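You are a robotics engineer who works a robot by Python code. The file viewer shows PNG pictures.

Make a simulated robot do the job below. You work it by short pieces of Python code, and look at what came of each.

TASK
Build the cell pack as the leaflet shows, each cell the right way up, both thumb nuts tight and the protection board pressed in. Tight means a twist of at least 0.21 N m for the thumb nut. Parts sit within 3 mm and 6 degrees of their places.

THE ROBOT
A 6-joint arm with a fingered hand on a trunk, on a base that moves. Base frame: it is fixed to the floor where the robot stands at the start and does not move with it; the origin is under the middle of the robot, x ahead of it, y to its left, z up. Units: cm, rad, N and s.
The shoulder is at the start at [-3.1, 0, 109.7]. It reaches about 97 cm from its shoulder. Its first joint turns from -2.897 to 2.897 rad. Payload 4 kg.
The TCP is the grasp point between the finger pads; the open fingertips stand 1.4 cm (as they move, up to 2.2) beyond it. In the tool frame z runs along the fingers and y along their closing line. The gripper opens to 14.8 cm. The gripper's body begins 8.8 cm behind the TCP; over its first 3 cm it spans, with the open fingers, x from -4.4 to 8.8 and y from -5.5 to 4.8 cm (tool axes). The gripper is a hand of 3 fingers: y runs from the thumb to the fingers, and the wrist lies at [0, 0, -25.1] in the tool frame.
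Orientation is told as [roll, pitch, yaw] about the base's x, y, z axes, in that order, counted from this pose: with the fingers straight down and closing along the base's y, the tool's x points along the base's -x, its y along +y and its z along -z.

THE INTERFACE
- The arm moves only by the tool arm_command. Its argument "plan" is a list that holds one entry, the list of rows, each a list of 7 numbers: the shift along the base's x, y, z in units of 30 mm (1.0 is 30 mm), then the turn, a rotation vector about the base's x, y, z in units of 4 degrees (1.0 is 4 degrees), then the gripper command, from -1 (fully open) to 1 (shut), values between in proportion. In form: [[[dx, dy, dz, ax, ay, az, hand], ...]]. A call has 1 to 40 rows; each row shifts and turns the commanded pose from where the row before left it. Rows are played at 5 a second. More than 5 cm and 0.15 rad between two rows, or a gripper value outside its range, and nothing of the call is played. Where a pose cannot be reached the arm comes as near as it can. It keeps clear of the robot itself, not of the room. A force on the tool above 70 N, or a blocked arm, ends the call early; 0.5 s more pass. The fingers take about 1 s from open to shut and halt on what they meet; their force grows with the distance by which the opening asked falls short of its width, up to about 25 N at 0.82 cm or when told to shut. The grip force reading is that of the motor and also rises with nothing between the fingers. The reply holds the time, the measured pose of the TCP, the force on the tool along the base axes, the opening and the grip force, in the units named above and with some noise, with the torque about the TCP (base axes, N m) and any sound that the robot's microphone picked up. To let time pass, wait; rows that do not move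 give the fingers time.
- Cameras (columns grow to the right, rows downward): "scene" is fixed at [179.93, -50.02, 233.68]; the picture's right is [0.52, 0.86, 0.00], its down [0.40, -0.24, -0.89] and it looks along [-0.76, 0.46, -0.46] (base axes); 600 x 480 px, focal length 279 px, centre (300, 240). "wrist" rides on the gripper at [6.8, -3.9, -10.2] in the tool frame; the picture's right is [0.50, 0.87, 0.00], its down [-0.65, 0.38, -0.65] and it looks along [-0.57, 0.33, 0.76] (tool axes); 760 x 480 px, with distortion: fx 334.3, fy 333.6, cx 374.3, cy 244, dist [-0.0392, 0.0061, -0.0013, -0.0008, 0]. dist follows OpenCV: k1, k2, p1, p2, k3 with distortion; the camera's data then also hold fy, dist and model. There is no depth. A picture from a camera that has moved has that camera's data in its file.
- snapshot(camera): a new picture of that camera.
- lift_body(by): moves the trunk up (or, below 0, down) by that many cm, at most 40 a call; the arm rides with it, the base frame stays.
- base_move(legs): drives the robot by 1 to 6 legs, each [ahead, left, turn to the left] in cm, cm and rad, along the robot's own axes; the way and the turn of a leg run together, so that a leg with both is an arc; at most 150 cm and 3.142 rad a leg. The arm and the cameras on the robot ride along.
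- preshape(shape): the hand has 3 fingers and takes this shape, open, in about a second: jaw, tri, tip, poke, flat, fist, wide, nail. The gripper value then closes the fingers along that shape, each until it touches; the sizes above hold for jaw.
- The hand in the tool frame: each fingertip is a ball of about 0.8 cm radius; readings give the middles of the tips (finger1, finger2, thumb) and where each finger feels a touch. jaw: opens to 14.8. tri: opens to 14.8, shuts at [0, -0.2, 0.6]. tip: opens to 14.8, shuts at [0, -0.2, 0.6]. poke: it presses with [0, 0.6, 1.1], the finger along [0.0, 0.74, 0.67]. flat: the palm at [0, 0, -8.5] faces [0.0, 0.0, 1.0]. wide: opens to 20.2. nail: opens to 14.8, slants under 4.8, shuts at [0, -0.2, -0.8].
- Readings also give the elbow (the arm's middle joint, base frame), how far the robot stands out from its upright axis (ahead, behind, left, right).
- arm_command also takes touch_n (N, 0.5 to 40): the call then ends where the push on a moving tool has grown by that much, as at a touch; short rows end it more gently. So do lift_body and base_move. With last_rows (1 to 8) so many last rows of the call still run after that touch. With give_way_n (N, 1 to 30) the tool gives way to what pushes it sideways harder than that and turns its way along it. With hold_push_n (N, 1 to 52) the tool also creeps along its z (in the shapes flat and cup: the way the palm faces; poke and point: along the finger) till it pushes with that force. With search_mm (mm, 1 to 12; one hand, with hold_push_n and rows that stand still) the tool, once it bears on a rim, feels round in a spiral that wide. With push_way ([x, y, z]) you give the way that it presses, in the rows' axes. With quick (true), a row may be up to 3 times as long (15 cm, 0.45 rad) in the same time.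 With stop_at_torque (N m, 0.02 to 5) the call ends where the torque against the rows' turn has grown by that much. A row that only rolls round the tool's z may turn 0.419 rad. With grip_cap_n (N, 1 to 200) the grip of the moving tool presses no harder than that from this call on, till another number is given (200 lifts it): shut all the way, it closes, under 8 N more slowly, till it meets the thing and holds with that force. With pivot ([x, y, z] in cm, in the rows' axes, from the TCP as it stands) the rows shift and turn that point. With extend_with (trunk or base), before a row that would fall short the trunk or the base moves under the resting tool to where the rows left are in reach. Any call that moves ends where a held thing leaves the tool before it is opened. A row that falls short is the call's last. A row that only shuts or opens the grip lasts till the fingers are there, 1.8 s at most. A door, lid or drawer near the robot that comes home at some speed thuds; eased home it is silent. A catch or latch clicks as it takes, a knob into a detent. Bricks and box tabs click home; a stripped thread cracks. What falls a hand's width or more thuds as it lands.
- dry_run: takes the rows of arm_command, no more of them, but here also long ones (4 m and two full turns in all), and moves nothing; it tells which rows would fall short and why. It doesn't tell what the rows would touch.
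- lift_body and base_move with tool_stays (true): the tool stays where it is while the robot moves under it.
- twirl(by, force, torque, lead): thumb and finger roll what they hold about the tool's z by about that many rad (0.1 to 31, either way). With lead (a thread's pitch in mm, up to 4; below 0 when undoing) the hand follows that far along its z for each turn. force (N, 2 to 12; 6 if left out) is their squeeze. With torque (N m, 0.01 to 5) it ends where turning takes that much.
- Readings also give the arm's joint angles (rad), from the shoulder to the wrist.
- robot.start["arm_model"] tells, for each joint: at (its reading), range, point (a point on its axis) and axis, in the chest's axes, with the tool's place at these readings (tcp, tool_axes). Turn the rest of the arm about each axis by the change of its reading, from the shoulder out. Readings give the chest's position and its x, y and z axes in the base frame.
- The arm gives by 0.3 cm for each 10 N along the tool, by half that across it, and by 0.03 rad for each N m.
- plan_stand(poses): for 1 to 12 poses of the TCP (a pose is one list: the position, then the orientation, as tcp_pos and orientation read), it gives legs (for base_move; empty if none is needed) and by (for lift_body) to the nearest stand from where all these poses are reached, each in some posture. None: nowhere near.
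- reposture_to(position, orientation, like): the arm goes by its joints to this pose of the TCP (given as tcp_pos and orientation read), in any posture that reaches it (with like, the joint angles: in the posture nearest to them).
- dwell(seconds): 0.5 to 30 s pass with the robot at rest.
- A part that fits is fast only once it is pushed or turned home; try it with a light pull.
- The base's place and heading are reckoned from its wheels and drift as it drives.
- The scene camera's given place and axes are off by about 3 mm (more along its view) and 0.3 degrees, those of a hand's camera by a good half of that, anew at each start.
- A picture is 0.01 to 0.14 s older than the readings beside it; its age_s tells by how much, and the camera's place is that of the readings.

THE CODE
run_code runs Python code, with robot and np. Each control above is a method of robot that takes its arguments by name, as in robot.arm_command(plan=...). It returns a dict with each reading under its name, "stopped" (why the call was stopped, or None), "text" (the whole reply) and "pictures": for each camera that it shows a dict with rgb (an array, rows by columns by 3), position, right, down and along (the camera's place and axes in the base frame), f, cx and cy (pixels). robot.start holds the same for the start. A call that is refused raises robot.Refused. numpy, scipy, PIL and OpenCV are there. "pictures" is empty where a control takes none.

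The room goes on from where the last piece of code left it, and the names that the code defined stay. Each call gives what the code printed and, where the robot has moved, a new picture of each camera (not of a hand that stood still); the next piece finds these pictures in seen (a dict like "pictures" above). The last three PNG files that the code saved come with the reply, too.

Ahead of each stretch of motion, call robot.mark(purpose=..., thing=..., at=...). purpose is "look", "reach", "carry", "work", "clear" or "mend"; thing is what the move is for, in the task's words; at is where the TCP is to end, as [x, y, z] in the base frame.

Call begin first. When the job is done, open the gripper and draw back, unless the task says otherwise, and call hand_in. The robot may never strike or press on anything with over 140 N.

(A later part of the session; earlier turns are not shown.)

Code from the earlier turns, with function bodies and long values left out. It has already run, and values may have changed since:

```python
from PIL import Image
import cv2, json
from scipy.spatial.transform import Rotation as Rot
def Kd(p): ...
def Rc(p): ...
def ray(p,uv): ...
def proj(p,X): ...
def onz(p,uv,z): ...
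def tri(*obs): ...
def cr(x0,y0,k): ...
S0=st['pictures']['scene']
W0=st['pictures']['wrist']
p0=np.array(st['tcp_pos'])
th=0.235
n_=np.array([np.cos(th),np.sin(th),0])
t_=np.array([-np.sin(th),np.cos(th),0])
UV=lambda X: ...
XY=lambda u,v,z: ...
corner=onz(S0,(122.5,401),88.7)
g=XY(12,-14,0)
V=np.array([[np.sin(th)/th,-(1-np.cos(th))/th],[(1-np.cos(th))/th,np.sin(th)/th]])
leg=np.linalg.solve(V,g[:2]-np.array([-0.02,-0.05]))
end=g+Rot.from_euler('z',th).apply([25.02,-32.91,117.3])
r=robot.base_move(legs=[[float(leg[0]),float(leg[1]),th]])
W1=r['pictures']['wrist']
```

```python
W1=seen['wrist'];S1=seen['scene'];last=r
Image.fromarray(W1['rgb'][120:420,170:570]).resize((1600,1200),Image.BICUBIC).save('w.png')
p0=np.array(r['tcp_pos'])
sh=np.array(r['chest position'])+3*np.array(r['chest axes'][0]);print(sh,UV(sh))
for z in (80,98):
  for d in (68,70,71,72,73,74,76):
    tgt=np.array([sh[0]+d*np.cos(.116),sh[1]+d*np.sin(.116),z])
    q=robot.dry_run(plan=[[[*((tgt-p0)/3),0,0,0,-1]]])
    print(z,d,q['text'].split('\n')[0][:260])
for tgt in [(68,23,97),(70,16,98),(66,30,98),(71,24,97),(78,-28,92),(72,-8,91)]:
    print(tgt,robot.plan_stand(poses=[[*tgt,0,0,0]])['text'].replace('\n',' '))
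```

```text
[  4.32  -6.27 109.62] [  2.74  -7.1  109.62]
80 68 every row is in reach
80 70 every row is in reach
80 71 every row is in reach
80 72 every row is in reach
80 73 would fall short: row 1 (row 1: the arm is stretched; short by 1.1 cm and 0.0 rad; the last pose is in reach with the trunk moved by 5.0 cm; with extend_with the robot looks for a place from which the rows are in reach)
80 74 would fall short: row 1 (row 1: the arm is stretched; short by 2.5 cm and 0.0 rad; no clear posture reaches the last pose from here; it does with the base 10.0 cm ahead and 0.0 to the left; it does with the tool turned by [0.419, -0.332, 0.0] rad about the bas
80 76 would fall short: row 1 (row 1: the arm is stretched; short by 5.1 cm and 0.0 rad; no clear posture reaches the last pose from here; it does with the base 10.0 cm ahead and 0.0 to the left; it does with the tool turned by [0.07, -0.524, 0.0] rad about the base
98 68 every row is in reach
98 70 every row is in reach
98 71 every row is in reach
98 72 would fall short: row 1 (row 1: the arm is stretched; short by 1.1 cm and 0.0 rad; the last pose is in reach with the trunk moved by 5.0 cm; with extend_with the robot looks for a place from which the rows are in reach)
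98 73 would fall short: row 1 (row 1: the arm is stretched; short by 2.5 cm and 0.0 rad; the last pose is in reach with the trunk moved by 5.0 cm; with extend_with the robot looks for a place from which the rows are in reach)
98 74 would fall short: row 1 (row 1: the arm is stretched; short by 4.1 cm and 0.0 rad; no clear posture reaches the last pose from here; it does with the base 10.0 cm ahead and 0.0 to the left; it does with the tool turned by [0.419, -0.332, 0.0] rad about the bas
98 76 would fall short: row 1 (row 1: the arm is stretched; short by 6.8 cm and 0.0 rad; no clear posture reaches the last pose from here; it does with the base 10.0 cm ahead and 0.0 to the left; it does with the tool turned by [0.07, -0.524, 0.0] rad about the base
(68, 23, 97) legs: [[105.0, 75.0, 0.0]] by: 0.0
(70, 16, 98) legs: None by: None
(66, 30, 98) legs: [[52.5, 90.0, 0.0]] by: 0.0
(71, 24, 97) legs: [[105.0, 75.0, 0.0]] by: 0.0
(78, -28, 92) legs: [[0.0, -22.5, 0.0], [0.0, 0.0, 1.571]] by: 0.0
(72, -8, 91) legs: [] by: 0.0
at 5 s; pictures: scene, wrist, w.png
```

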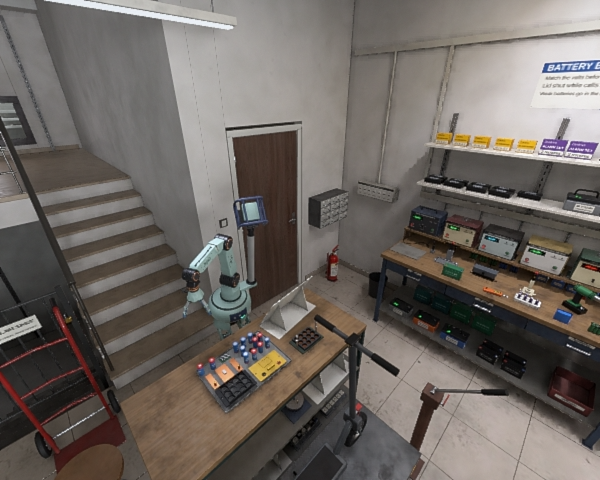

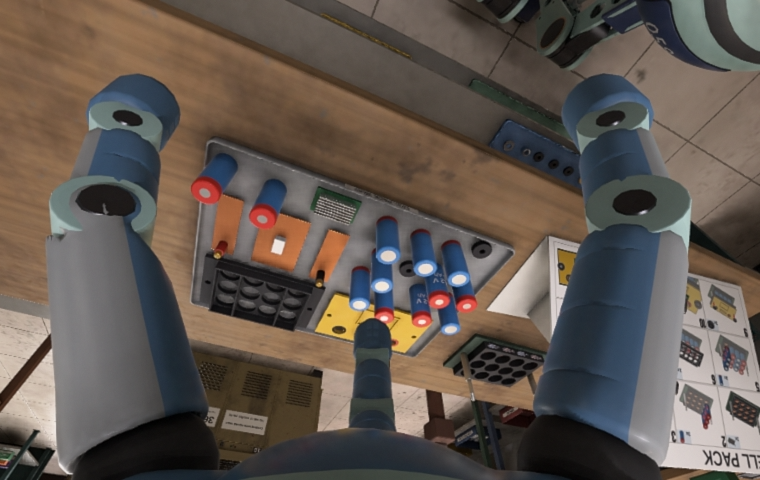

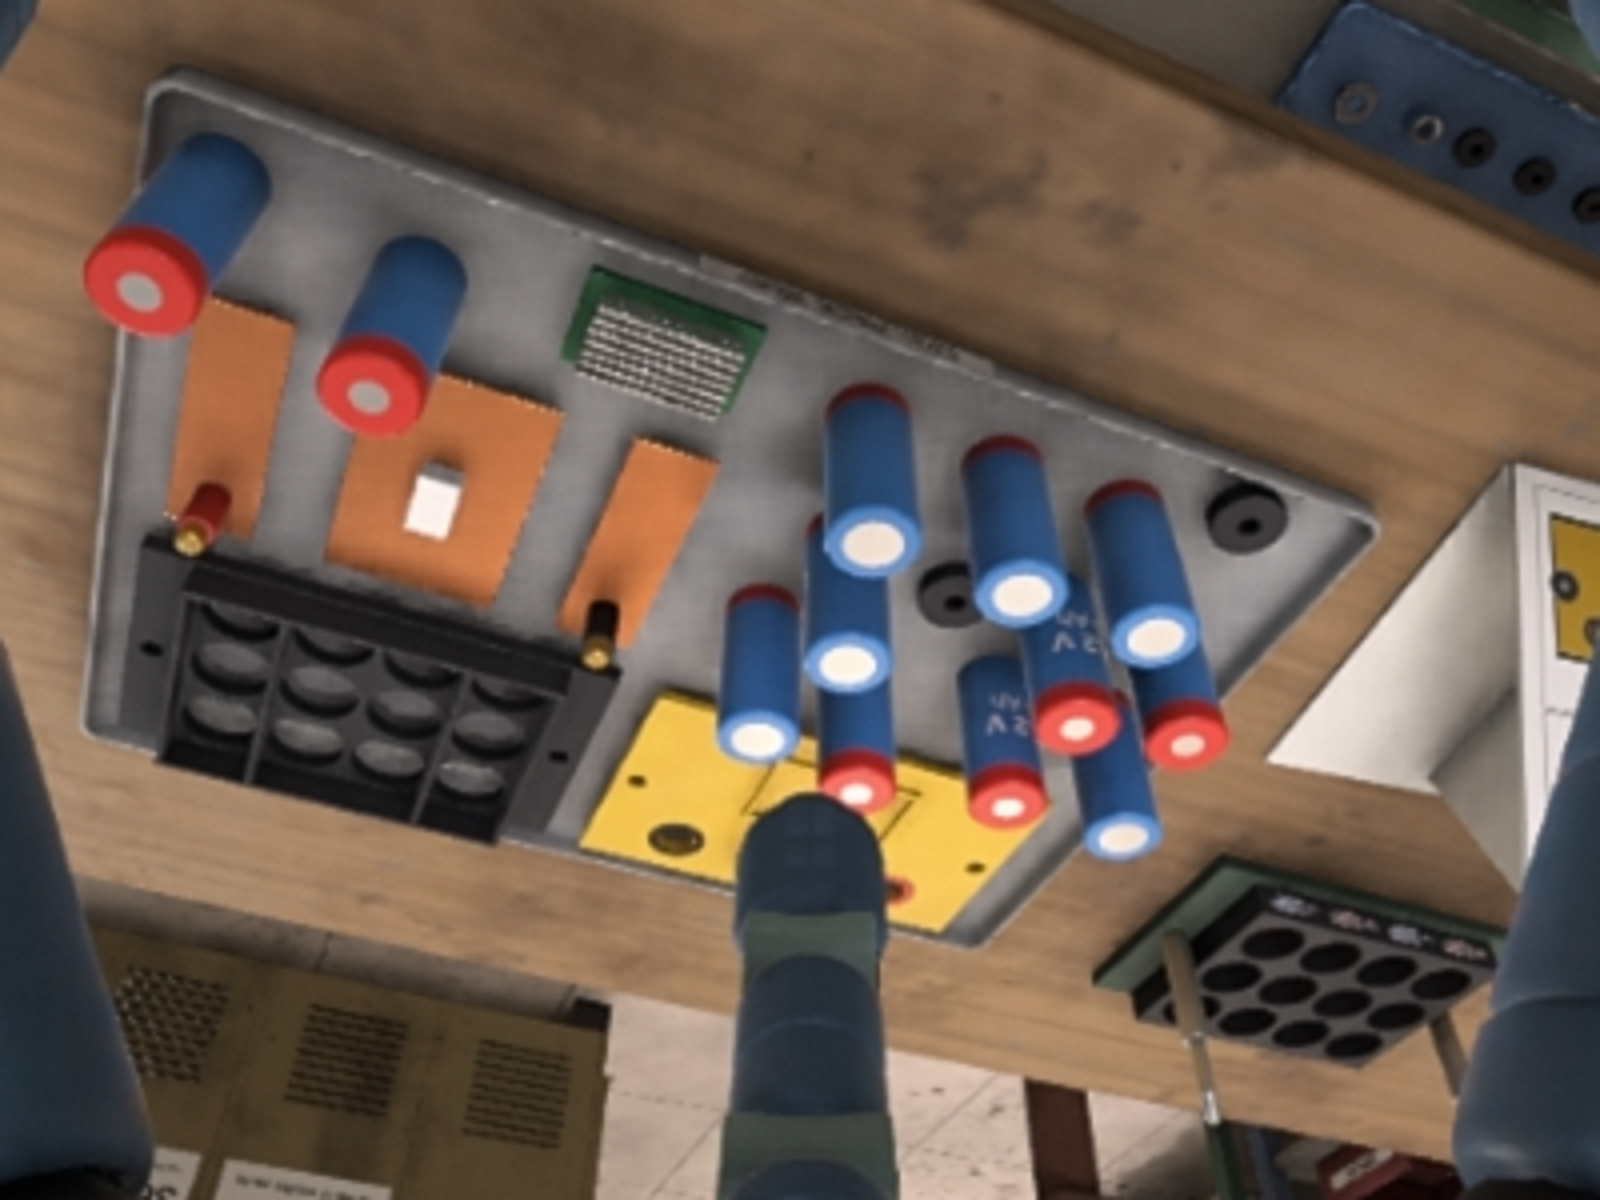

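```python
def crop(p,x0,y0,x1,y1,k,name,pts=None,rot=False):
    im=Image.fromarray(p['rgb'][y0:y1,x0:x1]).resize(((x1-x0)*k,(y1-y0)*k),Image.BICUBIC)
    a=np.array(im)
    if pts is not None:
        for q in pts:
            c=((q[0]-x0+.5)*k-.5,(q[1]-y0+.5)*k-.5)
            cv2.circle(a,(int(round(c[0])),int(round(c[1]))),2,(0,255,0),-1)
    if rot: a=a[::-1,::-1]
    Image.fromarray(a).save(name); return cr(x0,y0,k)
def avg(cam,n=6):
    ps=[robot.snapshot(camera=cam)['pictures'][cam] for i in range(n)]
    p=dict(ps[-1]);p['rgb']=np.round(np.mean([q['rgb'] for q in ps],0)).astype(np.uint8)
    for k in ('position','right','down','along'): p[k]=np.mean([q[k] for q in ps],0)
    return p
S1=avg('scene');W1=avg('wrist')
cs=crop(S1,282,312,332,360,20,'s.png')
cw=crop(W1,435,325,555,410,10,'w.png')
cw0=crop(W0,425,335,545,420,10,'w0.png')
```

```text
at 5 s; pictures: s.png, w.png, w0.png
```

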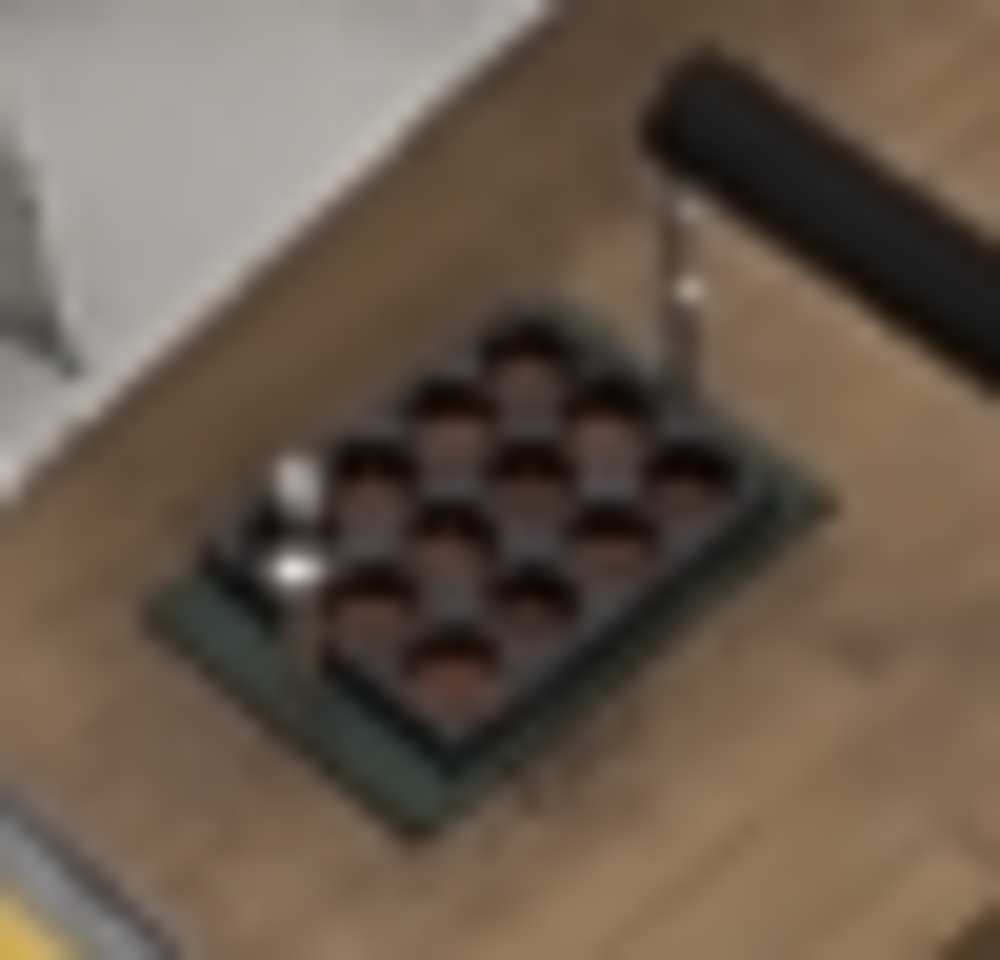

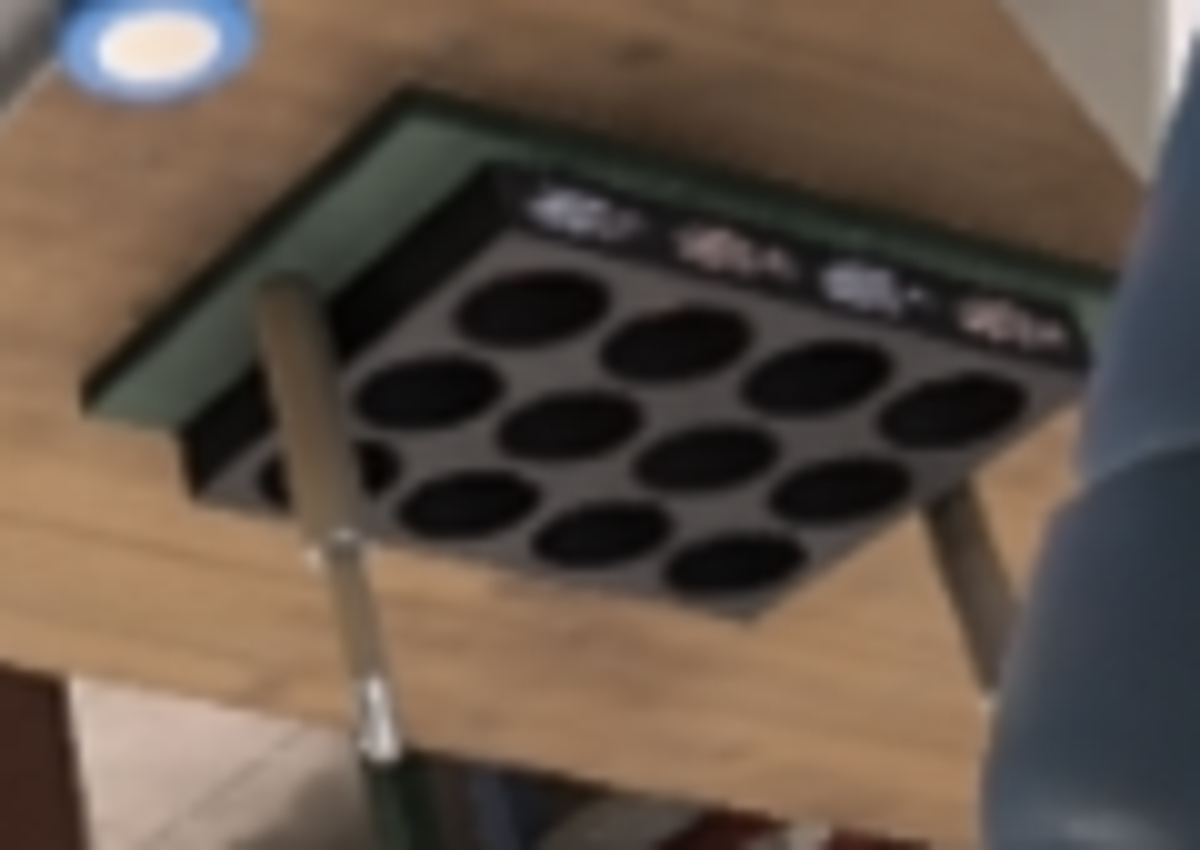

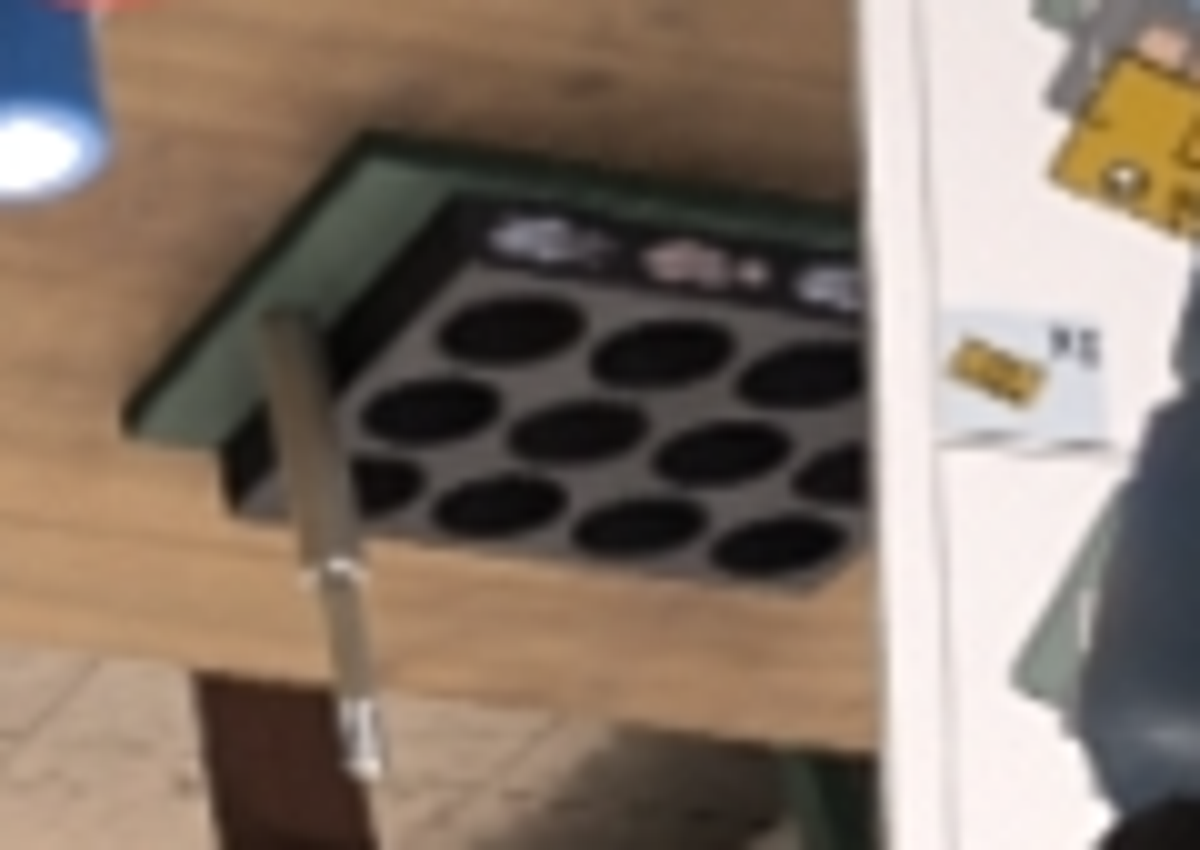

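```python
sp={(0,0):(298,540),(1,0):(374,480),(2,0):(452,417),(3,0):(526,358),(0,1):(372,605),(1,1):(450,540),(2,1):(528,478),(3,1):(606,418),(0,2):(452,668),(1,2):(532,603),(2,2):(610,540),(3,2):(688,478)}
wp={(0,0):(533,308),(1,0):(676,343),(2,0):(816,377),(3,0):(953,410),(0,1):(428,392),(1,1):(569,425),(2,1):(706,457),(3,1):(841,490),(0,2):(330,472),(1,2):(468,503),(2,2):(602,533),(3,2):(735,563)}
for k in sp:
    X,e=tri((S1,cs(*sp[k])),(W1,cw(*wp[k])));print(k,X,UV(X),e)
for n,a,b in [('stud0 foot',(305,705),(288,285)),('stud0 sh',(296,570),(338,545)),('stud0 top',(295,465),(382,750)),('corner',(412,830),(88,408)),('corner2',(145,608),(412,112))]:
    X,e=tri((S1,cs(*a)),(W1,cw(*b)));print(n,X,UV(X),e)
print(onz(S1,cs(682,385),89.5),UV(onz(S1,cs(682,385),89.5)))
```

```text
(0, 0) [65.38 16.31 91.28] [67.38  0.64 91.28] [0.95, 3.05]
(1, 0) [64.49 19.79 91.31] [67.33  4.23 91.31] [0.9, 2.95]
(2, 0) [63.59 23.41 91.36] [67.29  7.96 91.36] [0.98, 3.26]
(3, 0) [62.68 26.96 91.39] [67.23 11.63 91.39] [0.97, 3.26]
(0, 1) [68.92 17.02 91.3 ] [70.99  0.51 91.3 ] [0.88, 2.69]
(1, 1) [68.02 20.57 91.35] [70.93  4.16 91.35] [0.92, 2.87]
(2, 1) [67.15 24.17 91.37] [70.93  7.87 91.37] [0.95, 3.0]
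(3, 1) [66.31 27.84 91.38] [70.97 11.63 91.38] [0.93, 2.99]
(0, 2) [72.48 17.85 91.34] [74.64  0.48 91.34] [0.91, 2.66]
(1, 2) [71.62 21.44 91.35] [74.64  4.18 91.35] [0.94, 2.79]
(2, 2) [70.77 25.04 91.36] [74.65  7.87 91.36] [0.96, 2.89]
(3, 2) [69.91 28.72 91.36] [74.67 11.65 91.36] [0.96, 2.92]
stud0 foot [69.73 14.02 89.36] [71.07 -2.6  89.36] [0.78, 2.31]
stud0 sh [69.66 13.77 95.39] [70.95 -2.83 95.39] [0.87, 2.75]
stud0 top [69.56 13.79 99.67] [70.86 -2.79 99.67] [1.08, 3.65]
corner [75.87 14.21 89.5 ] [77.09 -3.84 89.5 ] [1.01, 2.77]
corner2 [63.73 11.4  89.38] [64.63 -3.75 89.38] [1.0, 3.22]
[64.32 32.51 89.5 ] [70.13 16.64 89.5 ]
at 5 s; pictures: none, as the robot has not moved
```

```python
robot.mark(purpose="reach",thing="cells on the tray",at=[38.5,-35.2,124.0])
r=robot.lift_body(by=6.7)
print(r['text']);last=r
sh=np.array(r['chest position'])+3*np.array(r['chest axes'][0]);print(sh,UV(sh))
p0=np.array(r['tcp_pos'])
for z in (92,98,106):
  for d in (70,71,71.5,72,72.5):
    tgt=np.array([sh[0]+d*np.cos(.2),sh[1]+d*np.sin(.2),z])
    q=robot.dry_run(plan=[[[*((tgt-p0)/3),0,0,0,-1]]])
    print(z,d,q['text'].split('\n')[0][:100])
```

```text
clock: 6.3
tcp_pos: [36.05, -35.54, 123.94]
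orientation: [0.001, -0.002, 0.118]
ft_force: [-0.1, -0.1, 0.4]
ft_torque: [-0.03, -0.01, -0.03]
width: 14.79
grip_force: 0.1
shape: jaw
fingertips: [[7.14, 4.12, 0.68], [-7.07, 4.11, 0.62], [-0.04, -8.14, 0.61]]
joint angles: [0.953, 0.049, 0.0, 1.73, 0.058, 1.323, -2.536]
elbow: [12.76, -10.05, 153.81]
trunk travel left (down, up): [-31.6, 0.1]
robot x, y, heading: [7.49, -6.0, 0.116]
stands out: [33.2, 26.0, 34.9, 41.9]
chest position: [3.84, -6.38, 117.02]
chest axes: [[0.9906, 0.1181, -0.0683], [-0.1184, 0.993, 0.0], [0.0678, 0.008, 0.9977]]
stops so far: 1
[  6.81  -6.03 116.82] [  5.22  -7.45 116.82]
92 70 every row is in reach
92 71 every row is in reach
92 71.5 every row is in reach
92 72 every row is in reach
92 72.5 would fall short: row 1 (row 1: the arm is stretched; short by 0.5 cm and 0.0 rad; no clear posture 
98 70 every row is in reach
98 71 every row is in reach
98 71.5 every row is in reach
98 72 every row is in reach
98 72.5 would fall short: row 1 (row 1: the arm is stretched; short by 0.8 cm and 0.0 rad; no clear posture 
106 70 every row is in reach
106 71 every row is in reach
106 71.5 would fall short: row 1 (row 1: the arm is stretched; short by 0.9 cm and 0.0 rad; no clear posture 
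106 72 would fall short: row 1 (row 1: the arm is stretched; short by 1.6 cm and 0.0 rad; no clear posture 
106 72.5 would fall short: row 1 (row 1: the arm is stretched; short by 2.2 cm and 0.0 rad; no clear posture
at 6 s; pictures: scene, wrist
```

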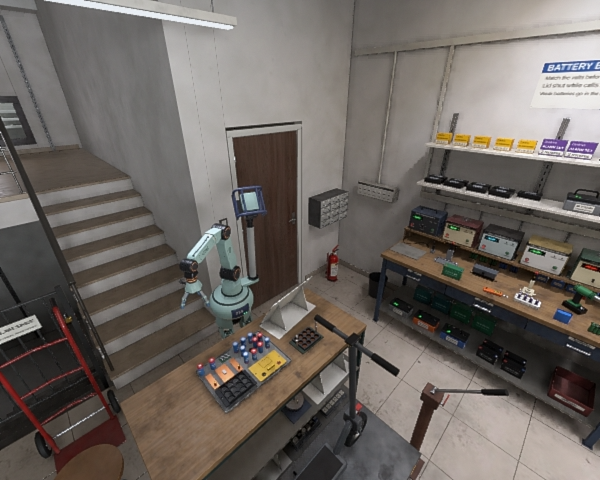

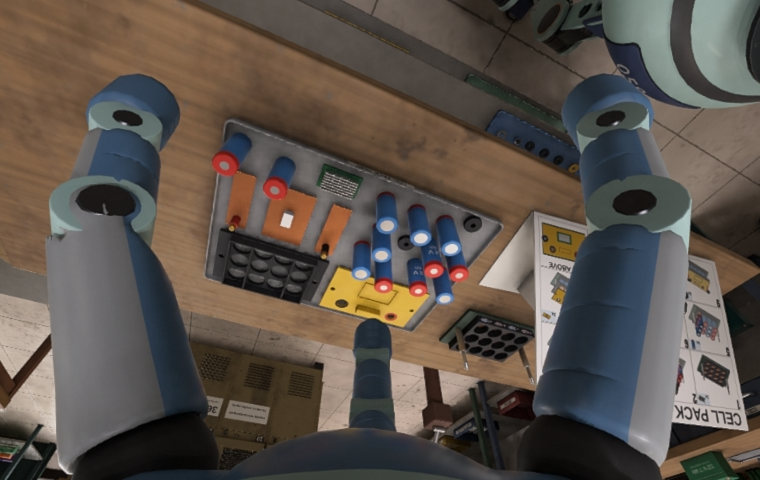

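```python
W2=avg('wrist',4)
robot.mark(purpose="reach",thing="cells and pack base",at=[34.0,-27.3,123.9])
r=robot.base_move(legs=[[-1.05,8.45,0.0]])
print(r['text']);last=r
sh=np.array(r['chest position'])+3*np.array(r['chest axes'][0]);print(sh,UV(sh))
```

```text
clock: 8.1
tcp_pos: [34.08, -26.95, 124.07]
orientation: [-0.002, -0.005, 0.121]
ft_force: [0.5, 0.6, 0.1]
ft_torque: [-0.02, -0.05, 0.02]
width: 14.79
grip_force: 0.0
shape: jaw
fingertips: [[7.14, 4.12, 0.68], [-7.07, 4.11, 0.62], [-0.04, -8.14, 0.61]]
joint angles: [0.953, 0.049, 0.0, 1.726, 0.061, 1.325, -2.538]
elbow: [10.97, -1.16, 153.78]
trunk travel left (down, up): [-31.6, 0.1]
robot x, y, heading: [5.32, 2.75, 0.115]
stands out: [33.3, 26.0, 35.0, 41.8]
chest position: [1.75, 2.26, 117.03]
chest axes: [[0.9906, 0.1181, -0.0692], [-0.1184, 0.993, -0.0005], [0.0687, 0.0087, 0.9976]]
stops so far: 1
[  4.72   2.61 116.82] [  5.2    1.44 116.82]
at 8 s; pictures: scene, wrist
```

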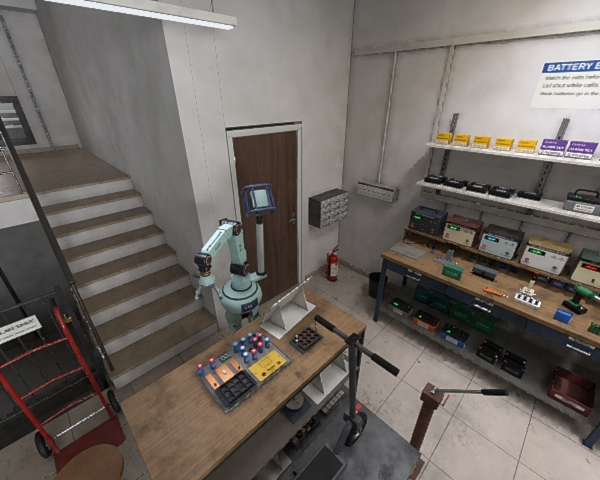

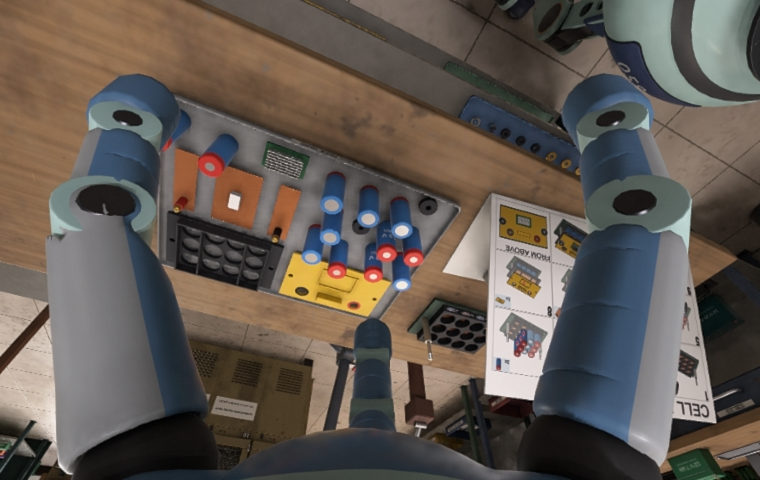

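```python
W3=avg('wrist',4)
R0=np.diag([-1.,1,-1])
def RT(o): return Rot.from_euler('xyz',o).as_matrix()@R0
def ORI(R): return Rot.from_matrix(R@R0.T).as_euler('xyz')
Rt=RT(last['orientation']);
CAMP=Rt.T@(W3['position']-np.array(last['tcp_pos']));CAMR=Rc(W3)@Rt
print(CAMP,CAMR)
def camat(p,o):
    R=RT(o);M=CAMR@R.T
    c={k:W3[k] for k in('f','fy','cx','cy','dist')};c.update(position=np.array(p)+R@CAMP,right=M[0],down=M[1],along=M[2]);return c
LC=np.array([(39.4,0.55,89),(25,40,89),(39.65,45.6,115),(53.4,6.1,115)])
def tilt(yaw,t):  # tool leans so that fingers point toward azimuth yaw+30deg
    az=yaw+np.radians(30);ax=np.array([np.sin(az),-np.cos(az),0])
    return ORI(Rot.from_rotvec(ax*t).as_matrix()@RT([0,0,yaw]))
ctr=LC.mean(0)
for t in (0,.3,.5):
  for D in (32,36,40):
    o=tilt(0.34-np.radians(30),t);c=camat([0,0,0],o)
    _,v=ray(c,(374,170));p=ctr-v*D-c['position']
    print(t,D,p,o,proj(camat(p,o),LC).round().ravel())
```

```text
[  6.71  -3.91 -10.11] [[ 0.5   0.87 -0.  ]
 [-0.66  0.38 -0.65]
 [-0.57  0.33  0.76]]
0 32 [ 32.37  20.68 120.08] [ 0.    0.   -0.18] [182.  54. 562.  49. 634. 335. 118. 334.]
0 36 [ 30.59  20.06 123.6 ] [ 0.    0.   -0.18] [200.  65. 544.  61. 602. 314. 150. 314.]
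0 40 [ 28.8   19.43 127.13] [ 0.    0.   -0.18] [215.  74. 530.  70. 577. 298. 175. 298.]
0.3 32 [ 27.65  19.01 117.09] [ 0.15 -0.26 -0.2 ] [157.  21. 588.  15. 598. 330. 154. 330.]
0.3 36 [ 24.96  18.07 119.9 ] [ 0.15 -0.26 -0.2 ] [180.  36. 565.  32. 574. 313. 178. 313.]
0.3 40 [ 22.27  17.12 122.71] [ 0.15 -0.26 -0.2 ] [198.  49. 547.  45. 554. 299. 197. 299.]
0.5 32 [ 25.05  18.1  114.33] [ 0.27 -0.43 -0.24] [135.   1. 609.  -5. 579. 320. 173. 321.]
0.5 36 [ 21.89  16.98 116.51] [ 0.27 -0.43 -0.24] [163.  20. 582.  15. 558. 305. 193. 306.]
0.5 40 [ 18.73  15.87 118.7 ] [ 0.27 -0.43 -0.24] [184.  35. 560.  31. 542. 293. 210. 293.]
at 8 s; pictures: none, as the robot has not moved
```

```python
from scipy.spatial.transform import Slerp
state={'p':np.array(last['tcp_pos']),'R':RT(last['orientation']),'g':-1.0}
def sync(r,meas=True):
    global last; last=r
    if meas: state['p']=np.array(r['tcp_pos']);state['R']=RT(r['orientation'])
def gw(w): return float(np.clip(1-2*w/14.8,-1,1))
def rows_for(wps,p=None,R=None,g=None):
    # wps: list of dict(p,o|R,g,step,n,ease)
    p=state['p'].copy() if p is None else p;R=state['R'].copy() if R is None else R;g=state['g'] if g is None else g
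    rows=[]
    for w in wps:
        p1=np.array(w.get('p',p),float);R1=w['R'] if 'R' in w else (RT(w['o']) if 'o' in w else R);g1=w.get('g',g)
        rv=w['rv'] if 'rv' in w else Rot.from_matrix(R1@R.T).as_rotvec()
        n=w.get('n') or int(max(1,np.ceil(np.linalg.norm(p1-p)/w.get('step',4.0)),np.ceil(np.linalg.norm(rv)/0.14)))
        for i in range(n):
            rows.append([*((p1-p)/n/3),*(np.degrees(rv)/n/4),float(g+(g1-g)*(i+1)/n)])
        p,R,g=p1,Rot.from_rotvec(rv).as_matrix()@R,g1
    return [[float(x) for x in r] for r in rows],(p,R,g)
def brief(r):
    print('t',r['clock'],'tcp',r['tcp_pos'],'uv',UV(r['tcp_pos']),'o',r['orientation'],'F',r['ft_force'],'T',r['ft_torque'],'w',r['width'],'gf',r['grip_force'],'stop',r['stopped'])
    print('  tips',r['fingertips'],'q',r['joint angles'],{k:v for k,v in r.items() if 'touch' in k or 'sound' in k or 'heard' in k})
def go(wps,dry=False,quiet=False,**kw):
    rows,end=rows_for(wps)
    if dry:
        q=robot.dry_run(plan=[rows]);print(len(rows),q['text'].split('\n')[0]);return q
    r=robot.arm_command(plan=[rows],**kw)
    state['p'],state['R'],state['g']=end
    sync(r,meas=bool(r['stopped']))
    if not quiet: brief(r)
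    return r
o=tilt(0.34-np.radians(30),.3);p=[25.6,18.3,119.3]
wp=[dict(p=p,o=o)]
q=go(wp,dry=True)
if 'every row' in q['text']:
    robot.mark(purpose="look",thing="leaflet",at=p)
    r=go(wp)
    W4=avg('wrist',8)
    crop(W4,160,10,380,190,6,'l1.png',rot=True);crop(W4,370,10,590,190,6,'l2.png',rot=True);crop(W4,160,10,590,340,3,'l3.png',rot=True)
```

```text
12 would fall short: row 4, 5, 6, 7, 8, 9, 10, 11, 12 (row 4: the arm would meet the robot's body; short by 3.7 cm and 0.035 rad; another posture of the arm reaches the last pose; with extend_with the robot looks for a place from which the rows are in reach)
at 8 s; pictures: scene, wrist
```

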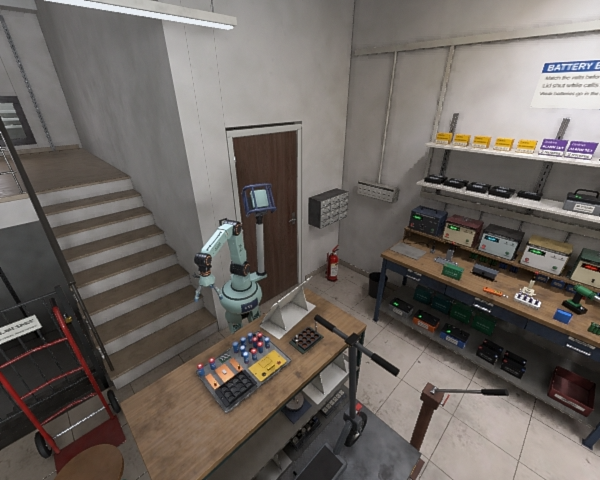

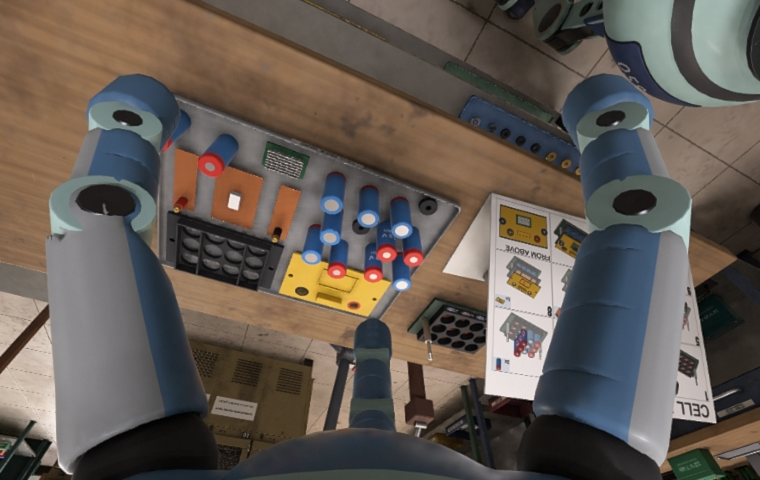

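```python
for az in (0.34,0.6,0.8,1.0):
 for t in (0,.15,.3):
  for D in (34,):
    o=tilt(az-np.radians(30),t);c=camat([0,0,0],o)
    _,v=ray(c,(374,170));p=ctr-v*D-c['position']
    print(az,t,D,p,o,proj(camat(p,o),LC).round().ravel())
    go([dict(p=p,o=o)],dry=True)
```

```text
0.34 0 34 [ 31.48  20.37 121.84] [ 0.    0.   -0.18] [191.  60. 553.  55. 617. 324. 135. 323.]
12 every row is in reach
0.34 0.15 34 [ 28.77  19.41 120.38] [ 0.08 -0.13 -0.19] [181.  44. 563.  39. 600. 324. 152. 324.]
12 would fall short: row 4, 5, 6, 7, 8, 9, 10, 11, 12 (row 4: the arm would meet the robot's body; short by 1.3 cm and 0.017 rad; another posture of the arm reaches the last pose; with extend_with the robot looks for a place from which the rows are in reach)
0.34 0.3 34 [ 26.3   18.54 118.5 ] [ 0.15 -0.26 -0.2 ] [169.  29. 576.  24. 585. 321. 167. 321.]
12 would fall short: row 4, 5, 6, 7, 8, 9, 10, 11, 12 (row 4: the arm would meet the robot's body; short by 3.7 cm and 0.035 rad; another posture of the arm reaches the last pose; with extend_with the robot looks for a place from which the rows are in reach)
0.6 0 34 [ 32.44  18.44 121.84] [0.   0.   0.08] [199.   6. 549. 104. 565. 356.  85. 279.]
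12 every row is in reach
0.6 0.15 34 [ 30.07  16.81 120.38] [ 0.08 -0.13  0.07] [185. -14. 555.  90. 550. 347. 102. 291.]
12 every row is in reach
0.6 0.3 34 [ 27.9   15.33 118.5 ] [ 0.15 -0.26  0.06] [169. -32. 563.  75. 538. 336. 118. 299.]
11 would fall short: row 4, 5, 6, 7, 8, 9, 10, 11 (row 4: the arm would meet the robot's body; short by 3.3 cm and 0.017 rad; another posture of the arm reaches the last pose; with extend_with the robot looks for a place from which the rows are in reach)
0.8 0 34 [ 33.49  17.15 121.84] [0.   0.   0.28] [217. -35. 538. 138. 524. 374.  49. 234.]
12 every row is in reach
0.8 0.15 34 [ 31.49  15.09 120.38] [ 0.08 -0.13  0.27] [201. -60. 542. 123. 512. 360.  64. 258.]
11 every row is in reach
0.8 0.3 34 [ 29.67  13.21 118.5 ] [ 0.15 -0.26  0.26] [182. -83. 547. 108. 502. 345.  81. 276.]
11 would fall short: row 4, 5, 6, 7, 8, 9, 10, 11 (row 4: the arm would meet the robot's body; short by 1.5 cm and 0.017 rad; another posture of the arm reaches the last pose; with extend_with the robot looks for a place from which the rows are in reach)
1.0 0 34 [ 34.78  16.1  121.84] [0.   0.   0.48] [245. -73. 523. 167. 484. 387.  18. 178.]
11 every row is in reach
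1.0 0.15 34 [ 33.23  13.69 120.38] [ 0.08 -0.13  0.47] [ 229. -103.  525.  151.  475.  369.   30.  214.]
11 every row is in reach
1.0 0.3 34 [ 31.82  11.48 118.5 ] [ 0.15 -0.26  0.46] [ 211. -133.  528.  135.  468.  351.   45.  246.]
10 would fall short: row 5, 6, 7, 8, 9, 10 (row 5: the arm would meet the robot's body; short by 2.5 cm and 0.035 rad; another posture of the arm reaches the last pose; with extend_with the robot looks for a place from which the rows are in reach)
at 8 s; pictures: scene, wrist
```

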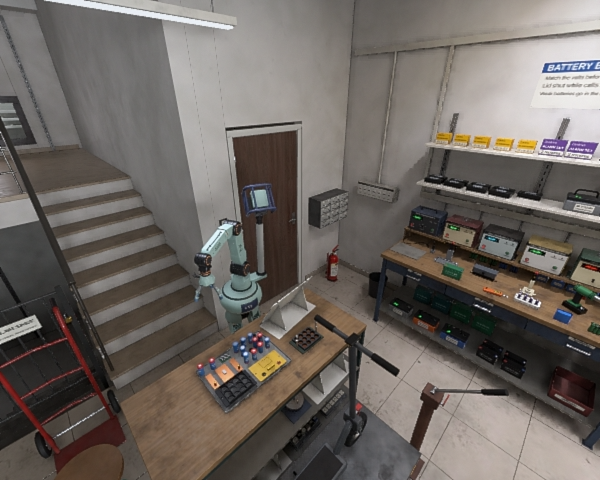

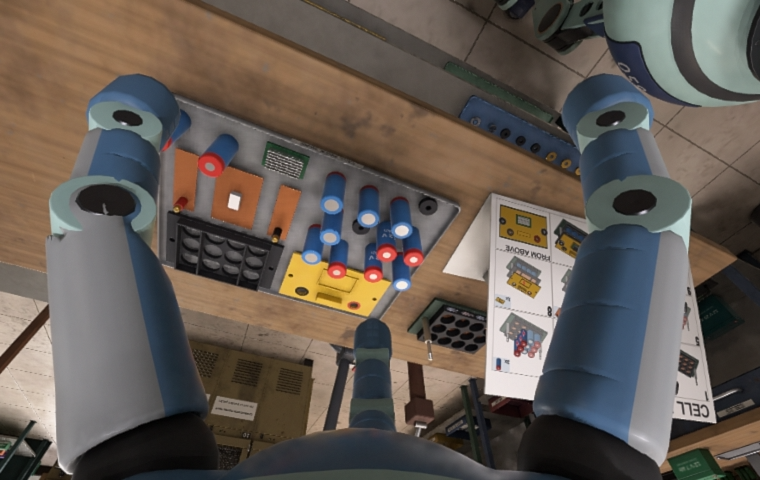

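```python
p=[31.8,19.3,122.0];o=[0,0,-0.18]
wp=[dict(p=p,o=o)]
q=go(wp,dry=True)
if 'every row' in q['text']:
    robot.mark(purpose="look",thing="leaflet",at=p)
    r=go(wp)
    W4=avg('wrist',10)
    crop(W4,150,40,400,335,5,'l1.png',rot=True);crop(W4,370,40,620,335,5,'l2.png',rot=True)
```

```text
12 every row is in reach
t 10.9 tcp [31.77, 19.42, 122.12] uv [ 35.42  11.49 122.12] o [-0.003, -0.002, -0.182] F [-0.1, 0.4, 0.4] T [0.02, 0.03, -0.03] w 14.79 gf 0.1 stop None
  tips [[7.14, 4.12, 0.68], [-7.07, 4.11, 0.62], [-0.04, -8.14, 0.61]] q [-0.471, -0.222, 0.0, 2.047, -0.038, 1.258, -0.789] {}
at 11 s; pictures: scene, wrist, l1.png, l2.png
```

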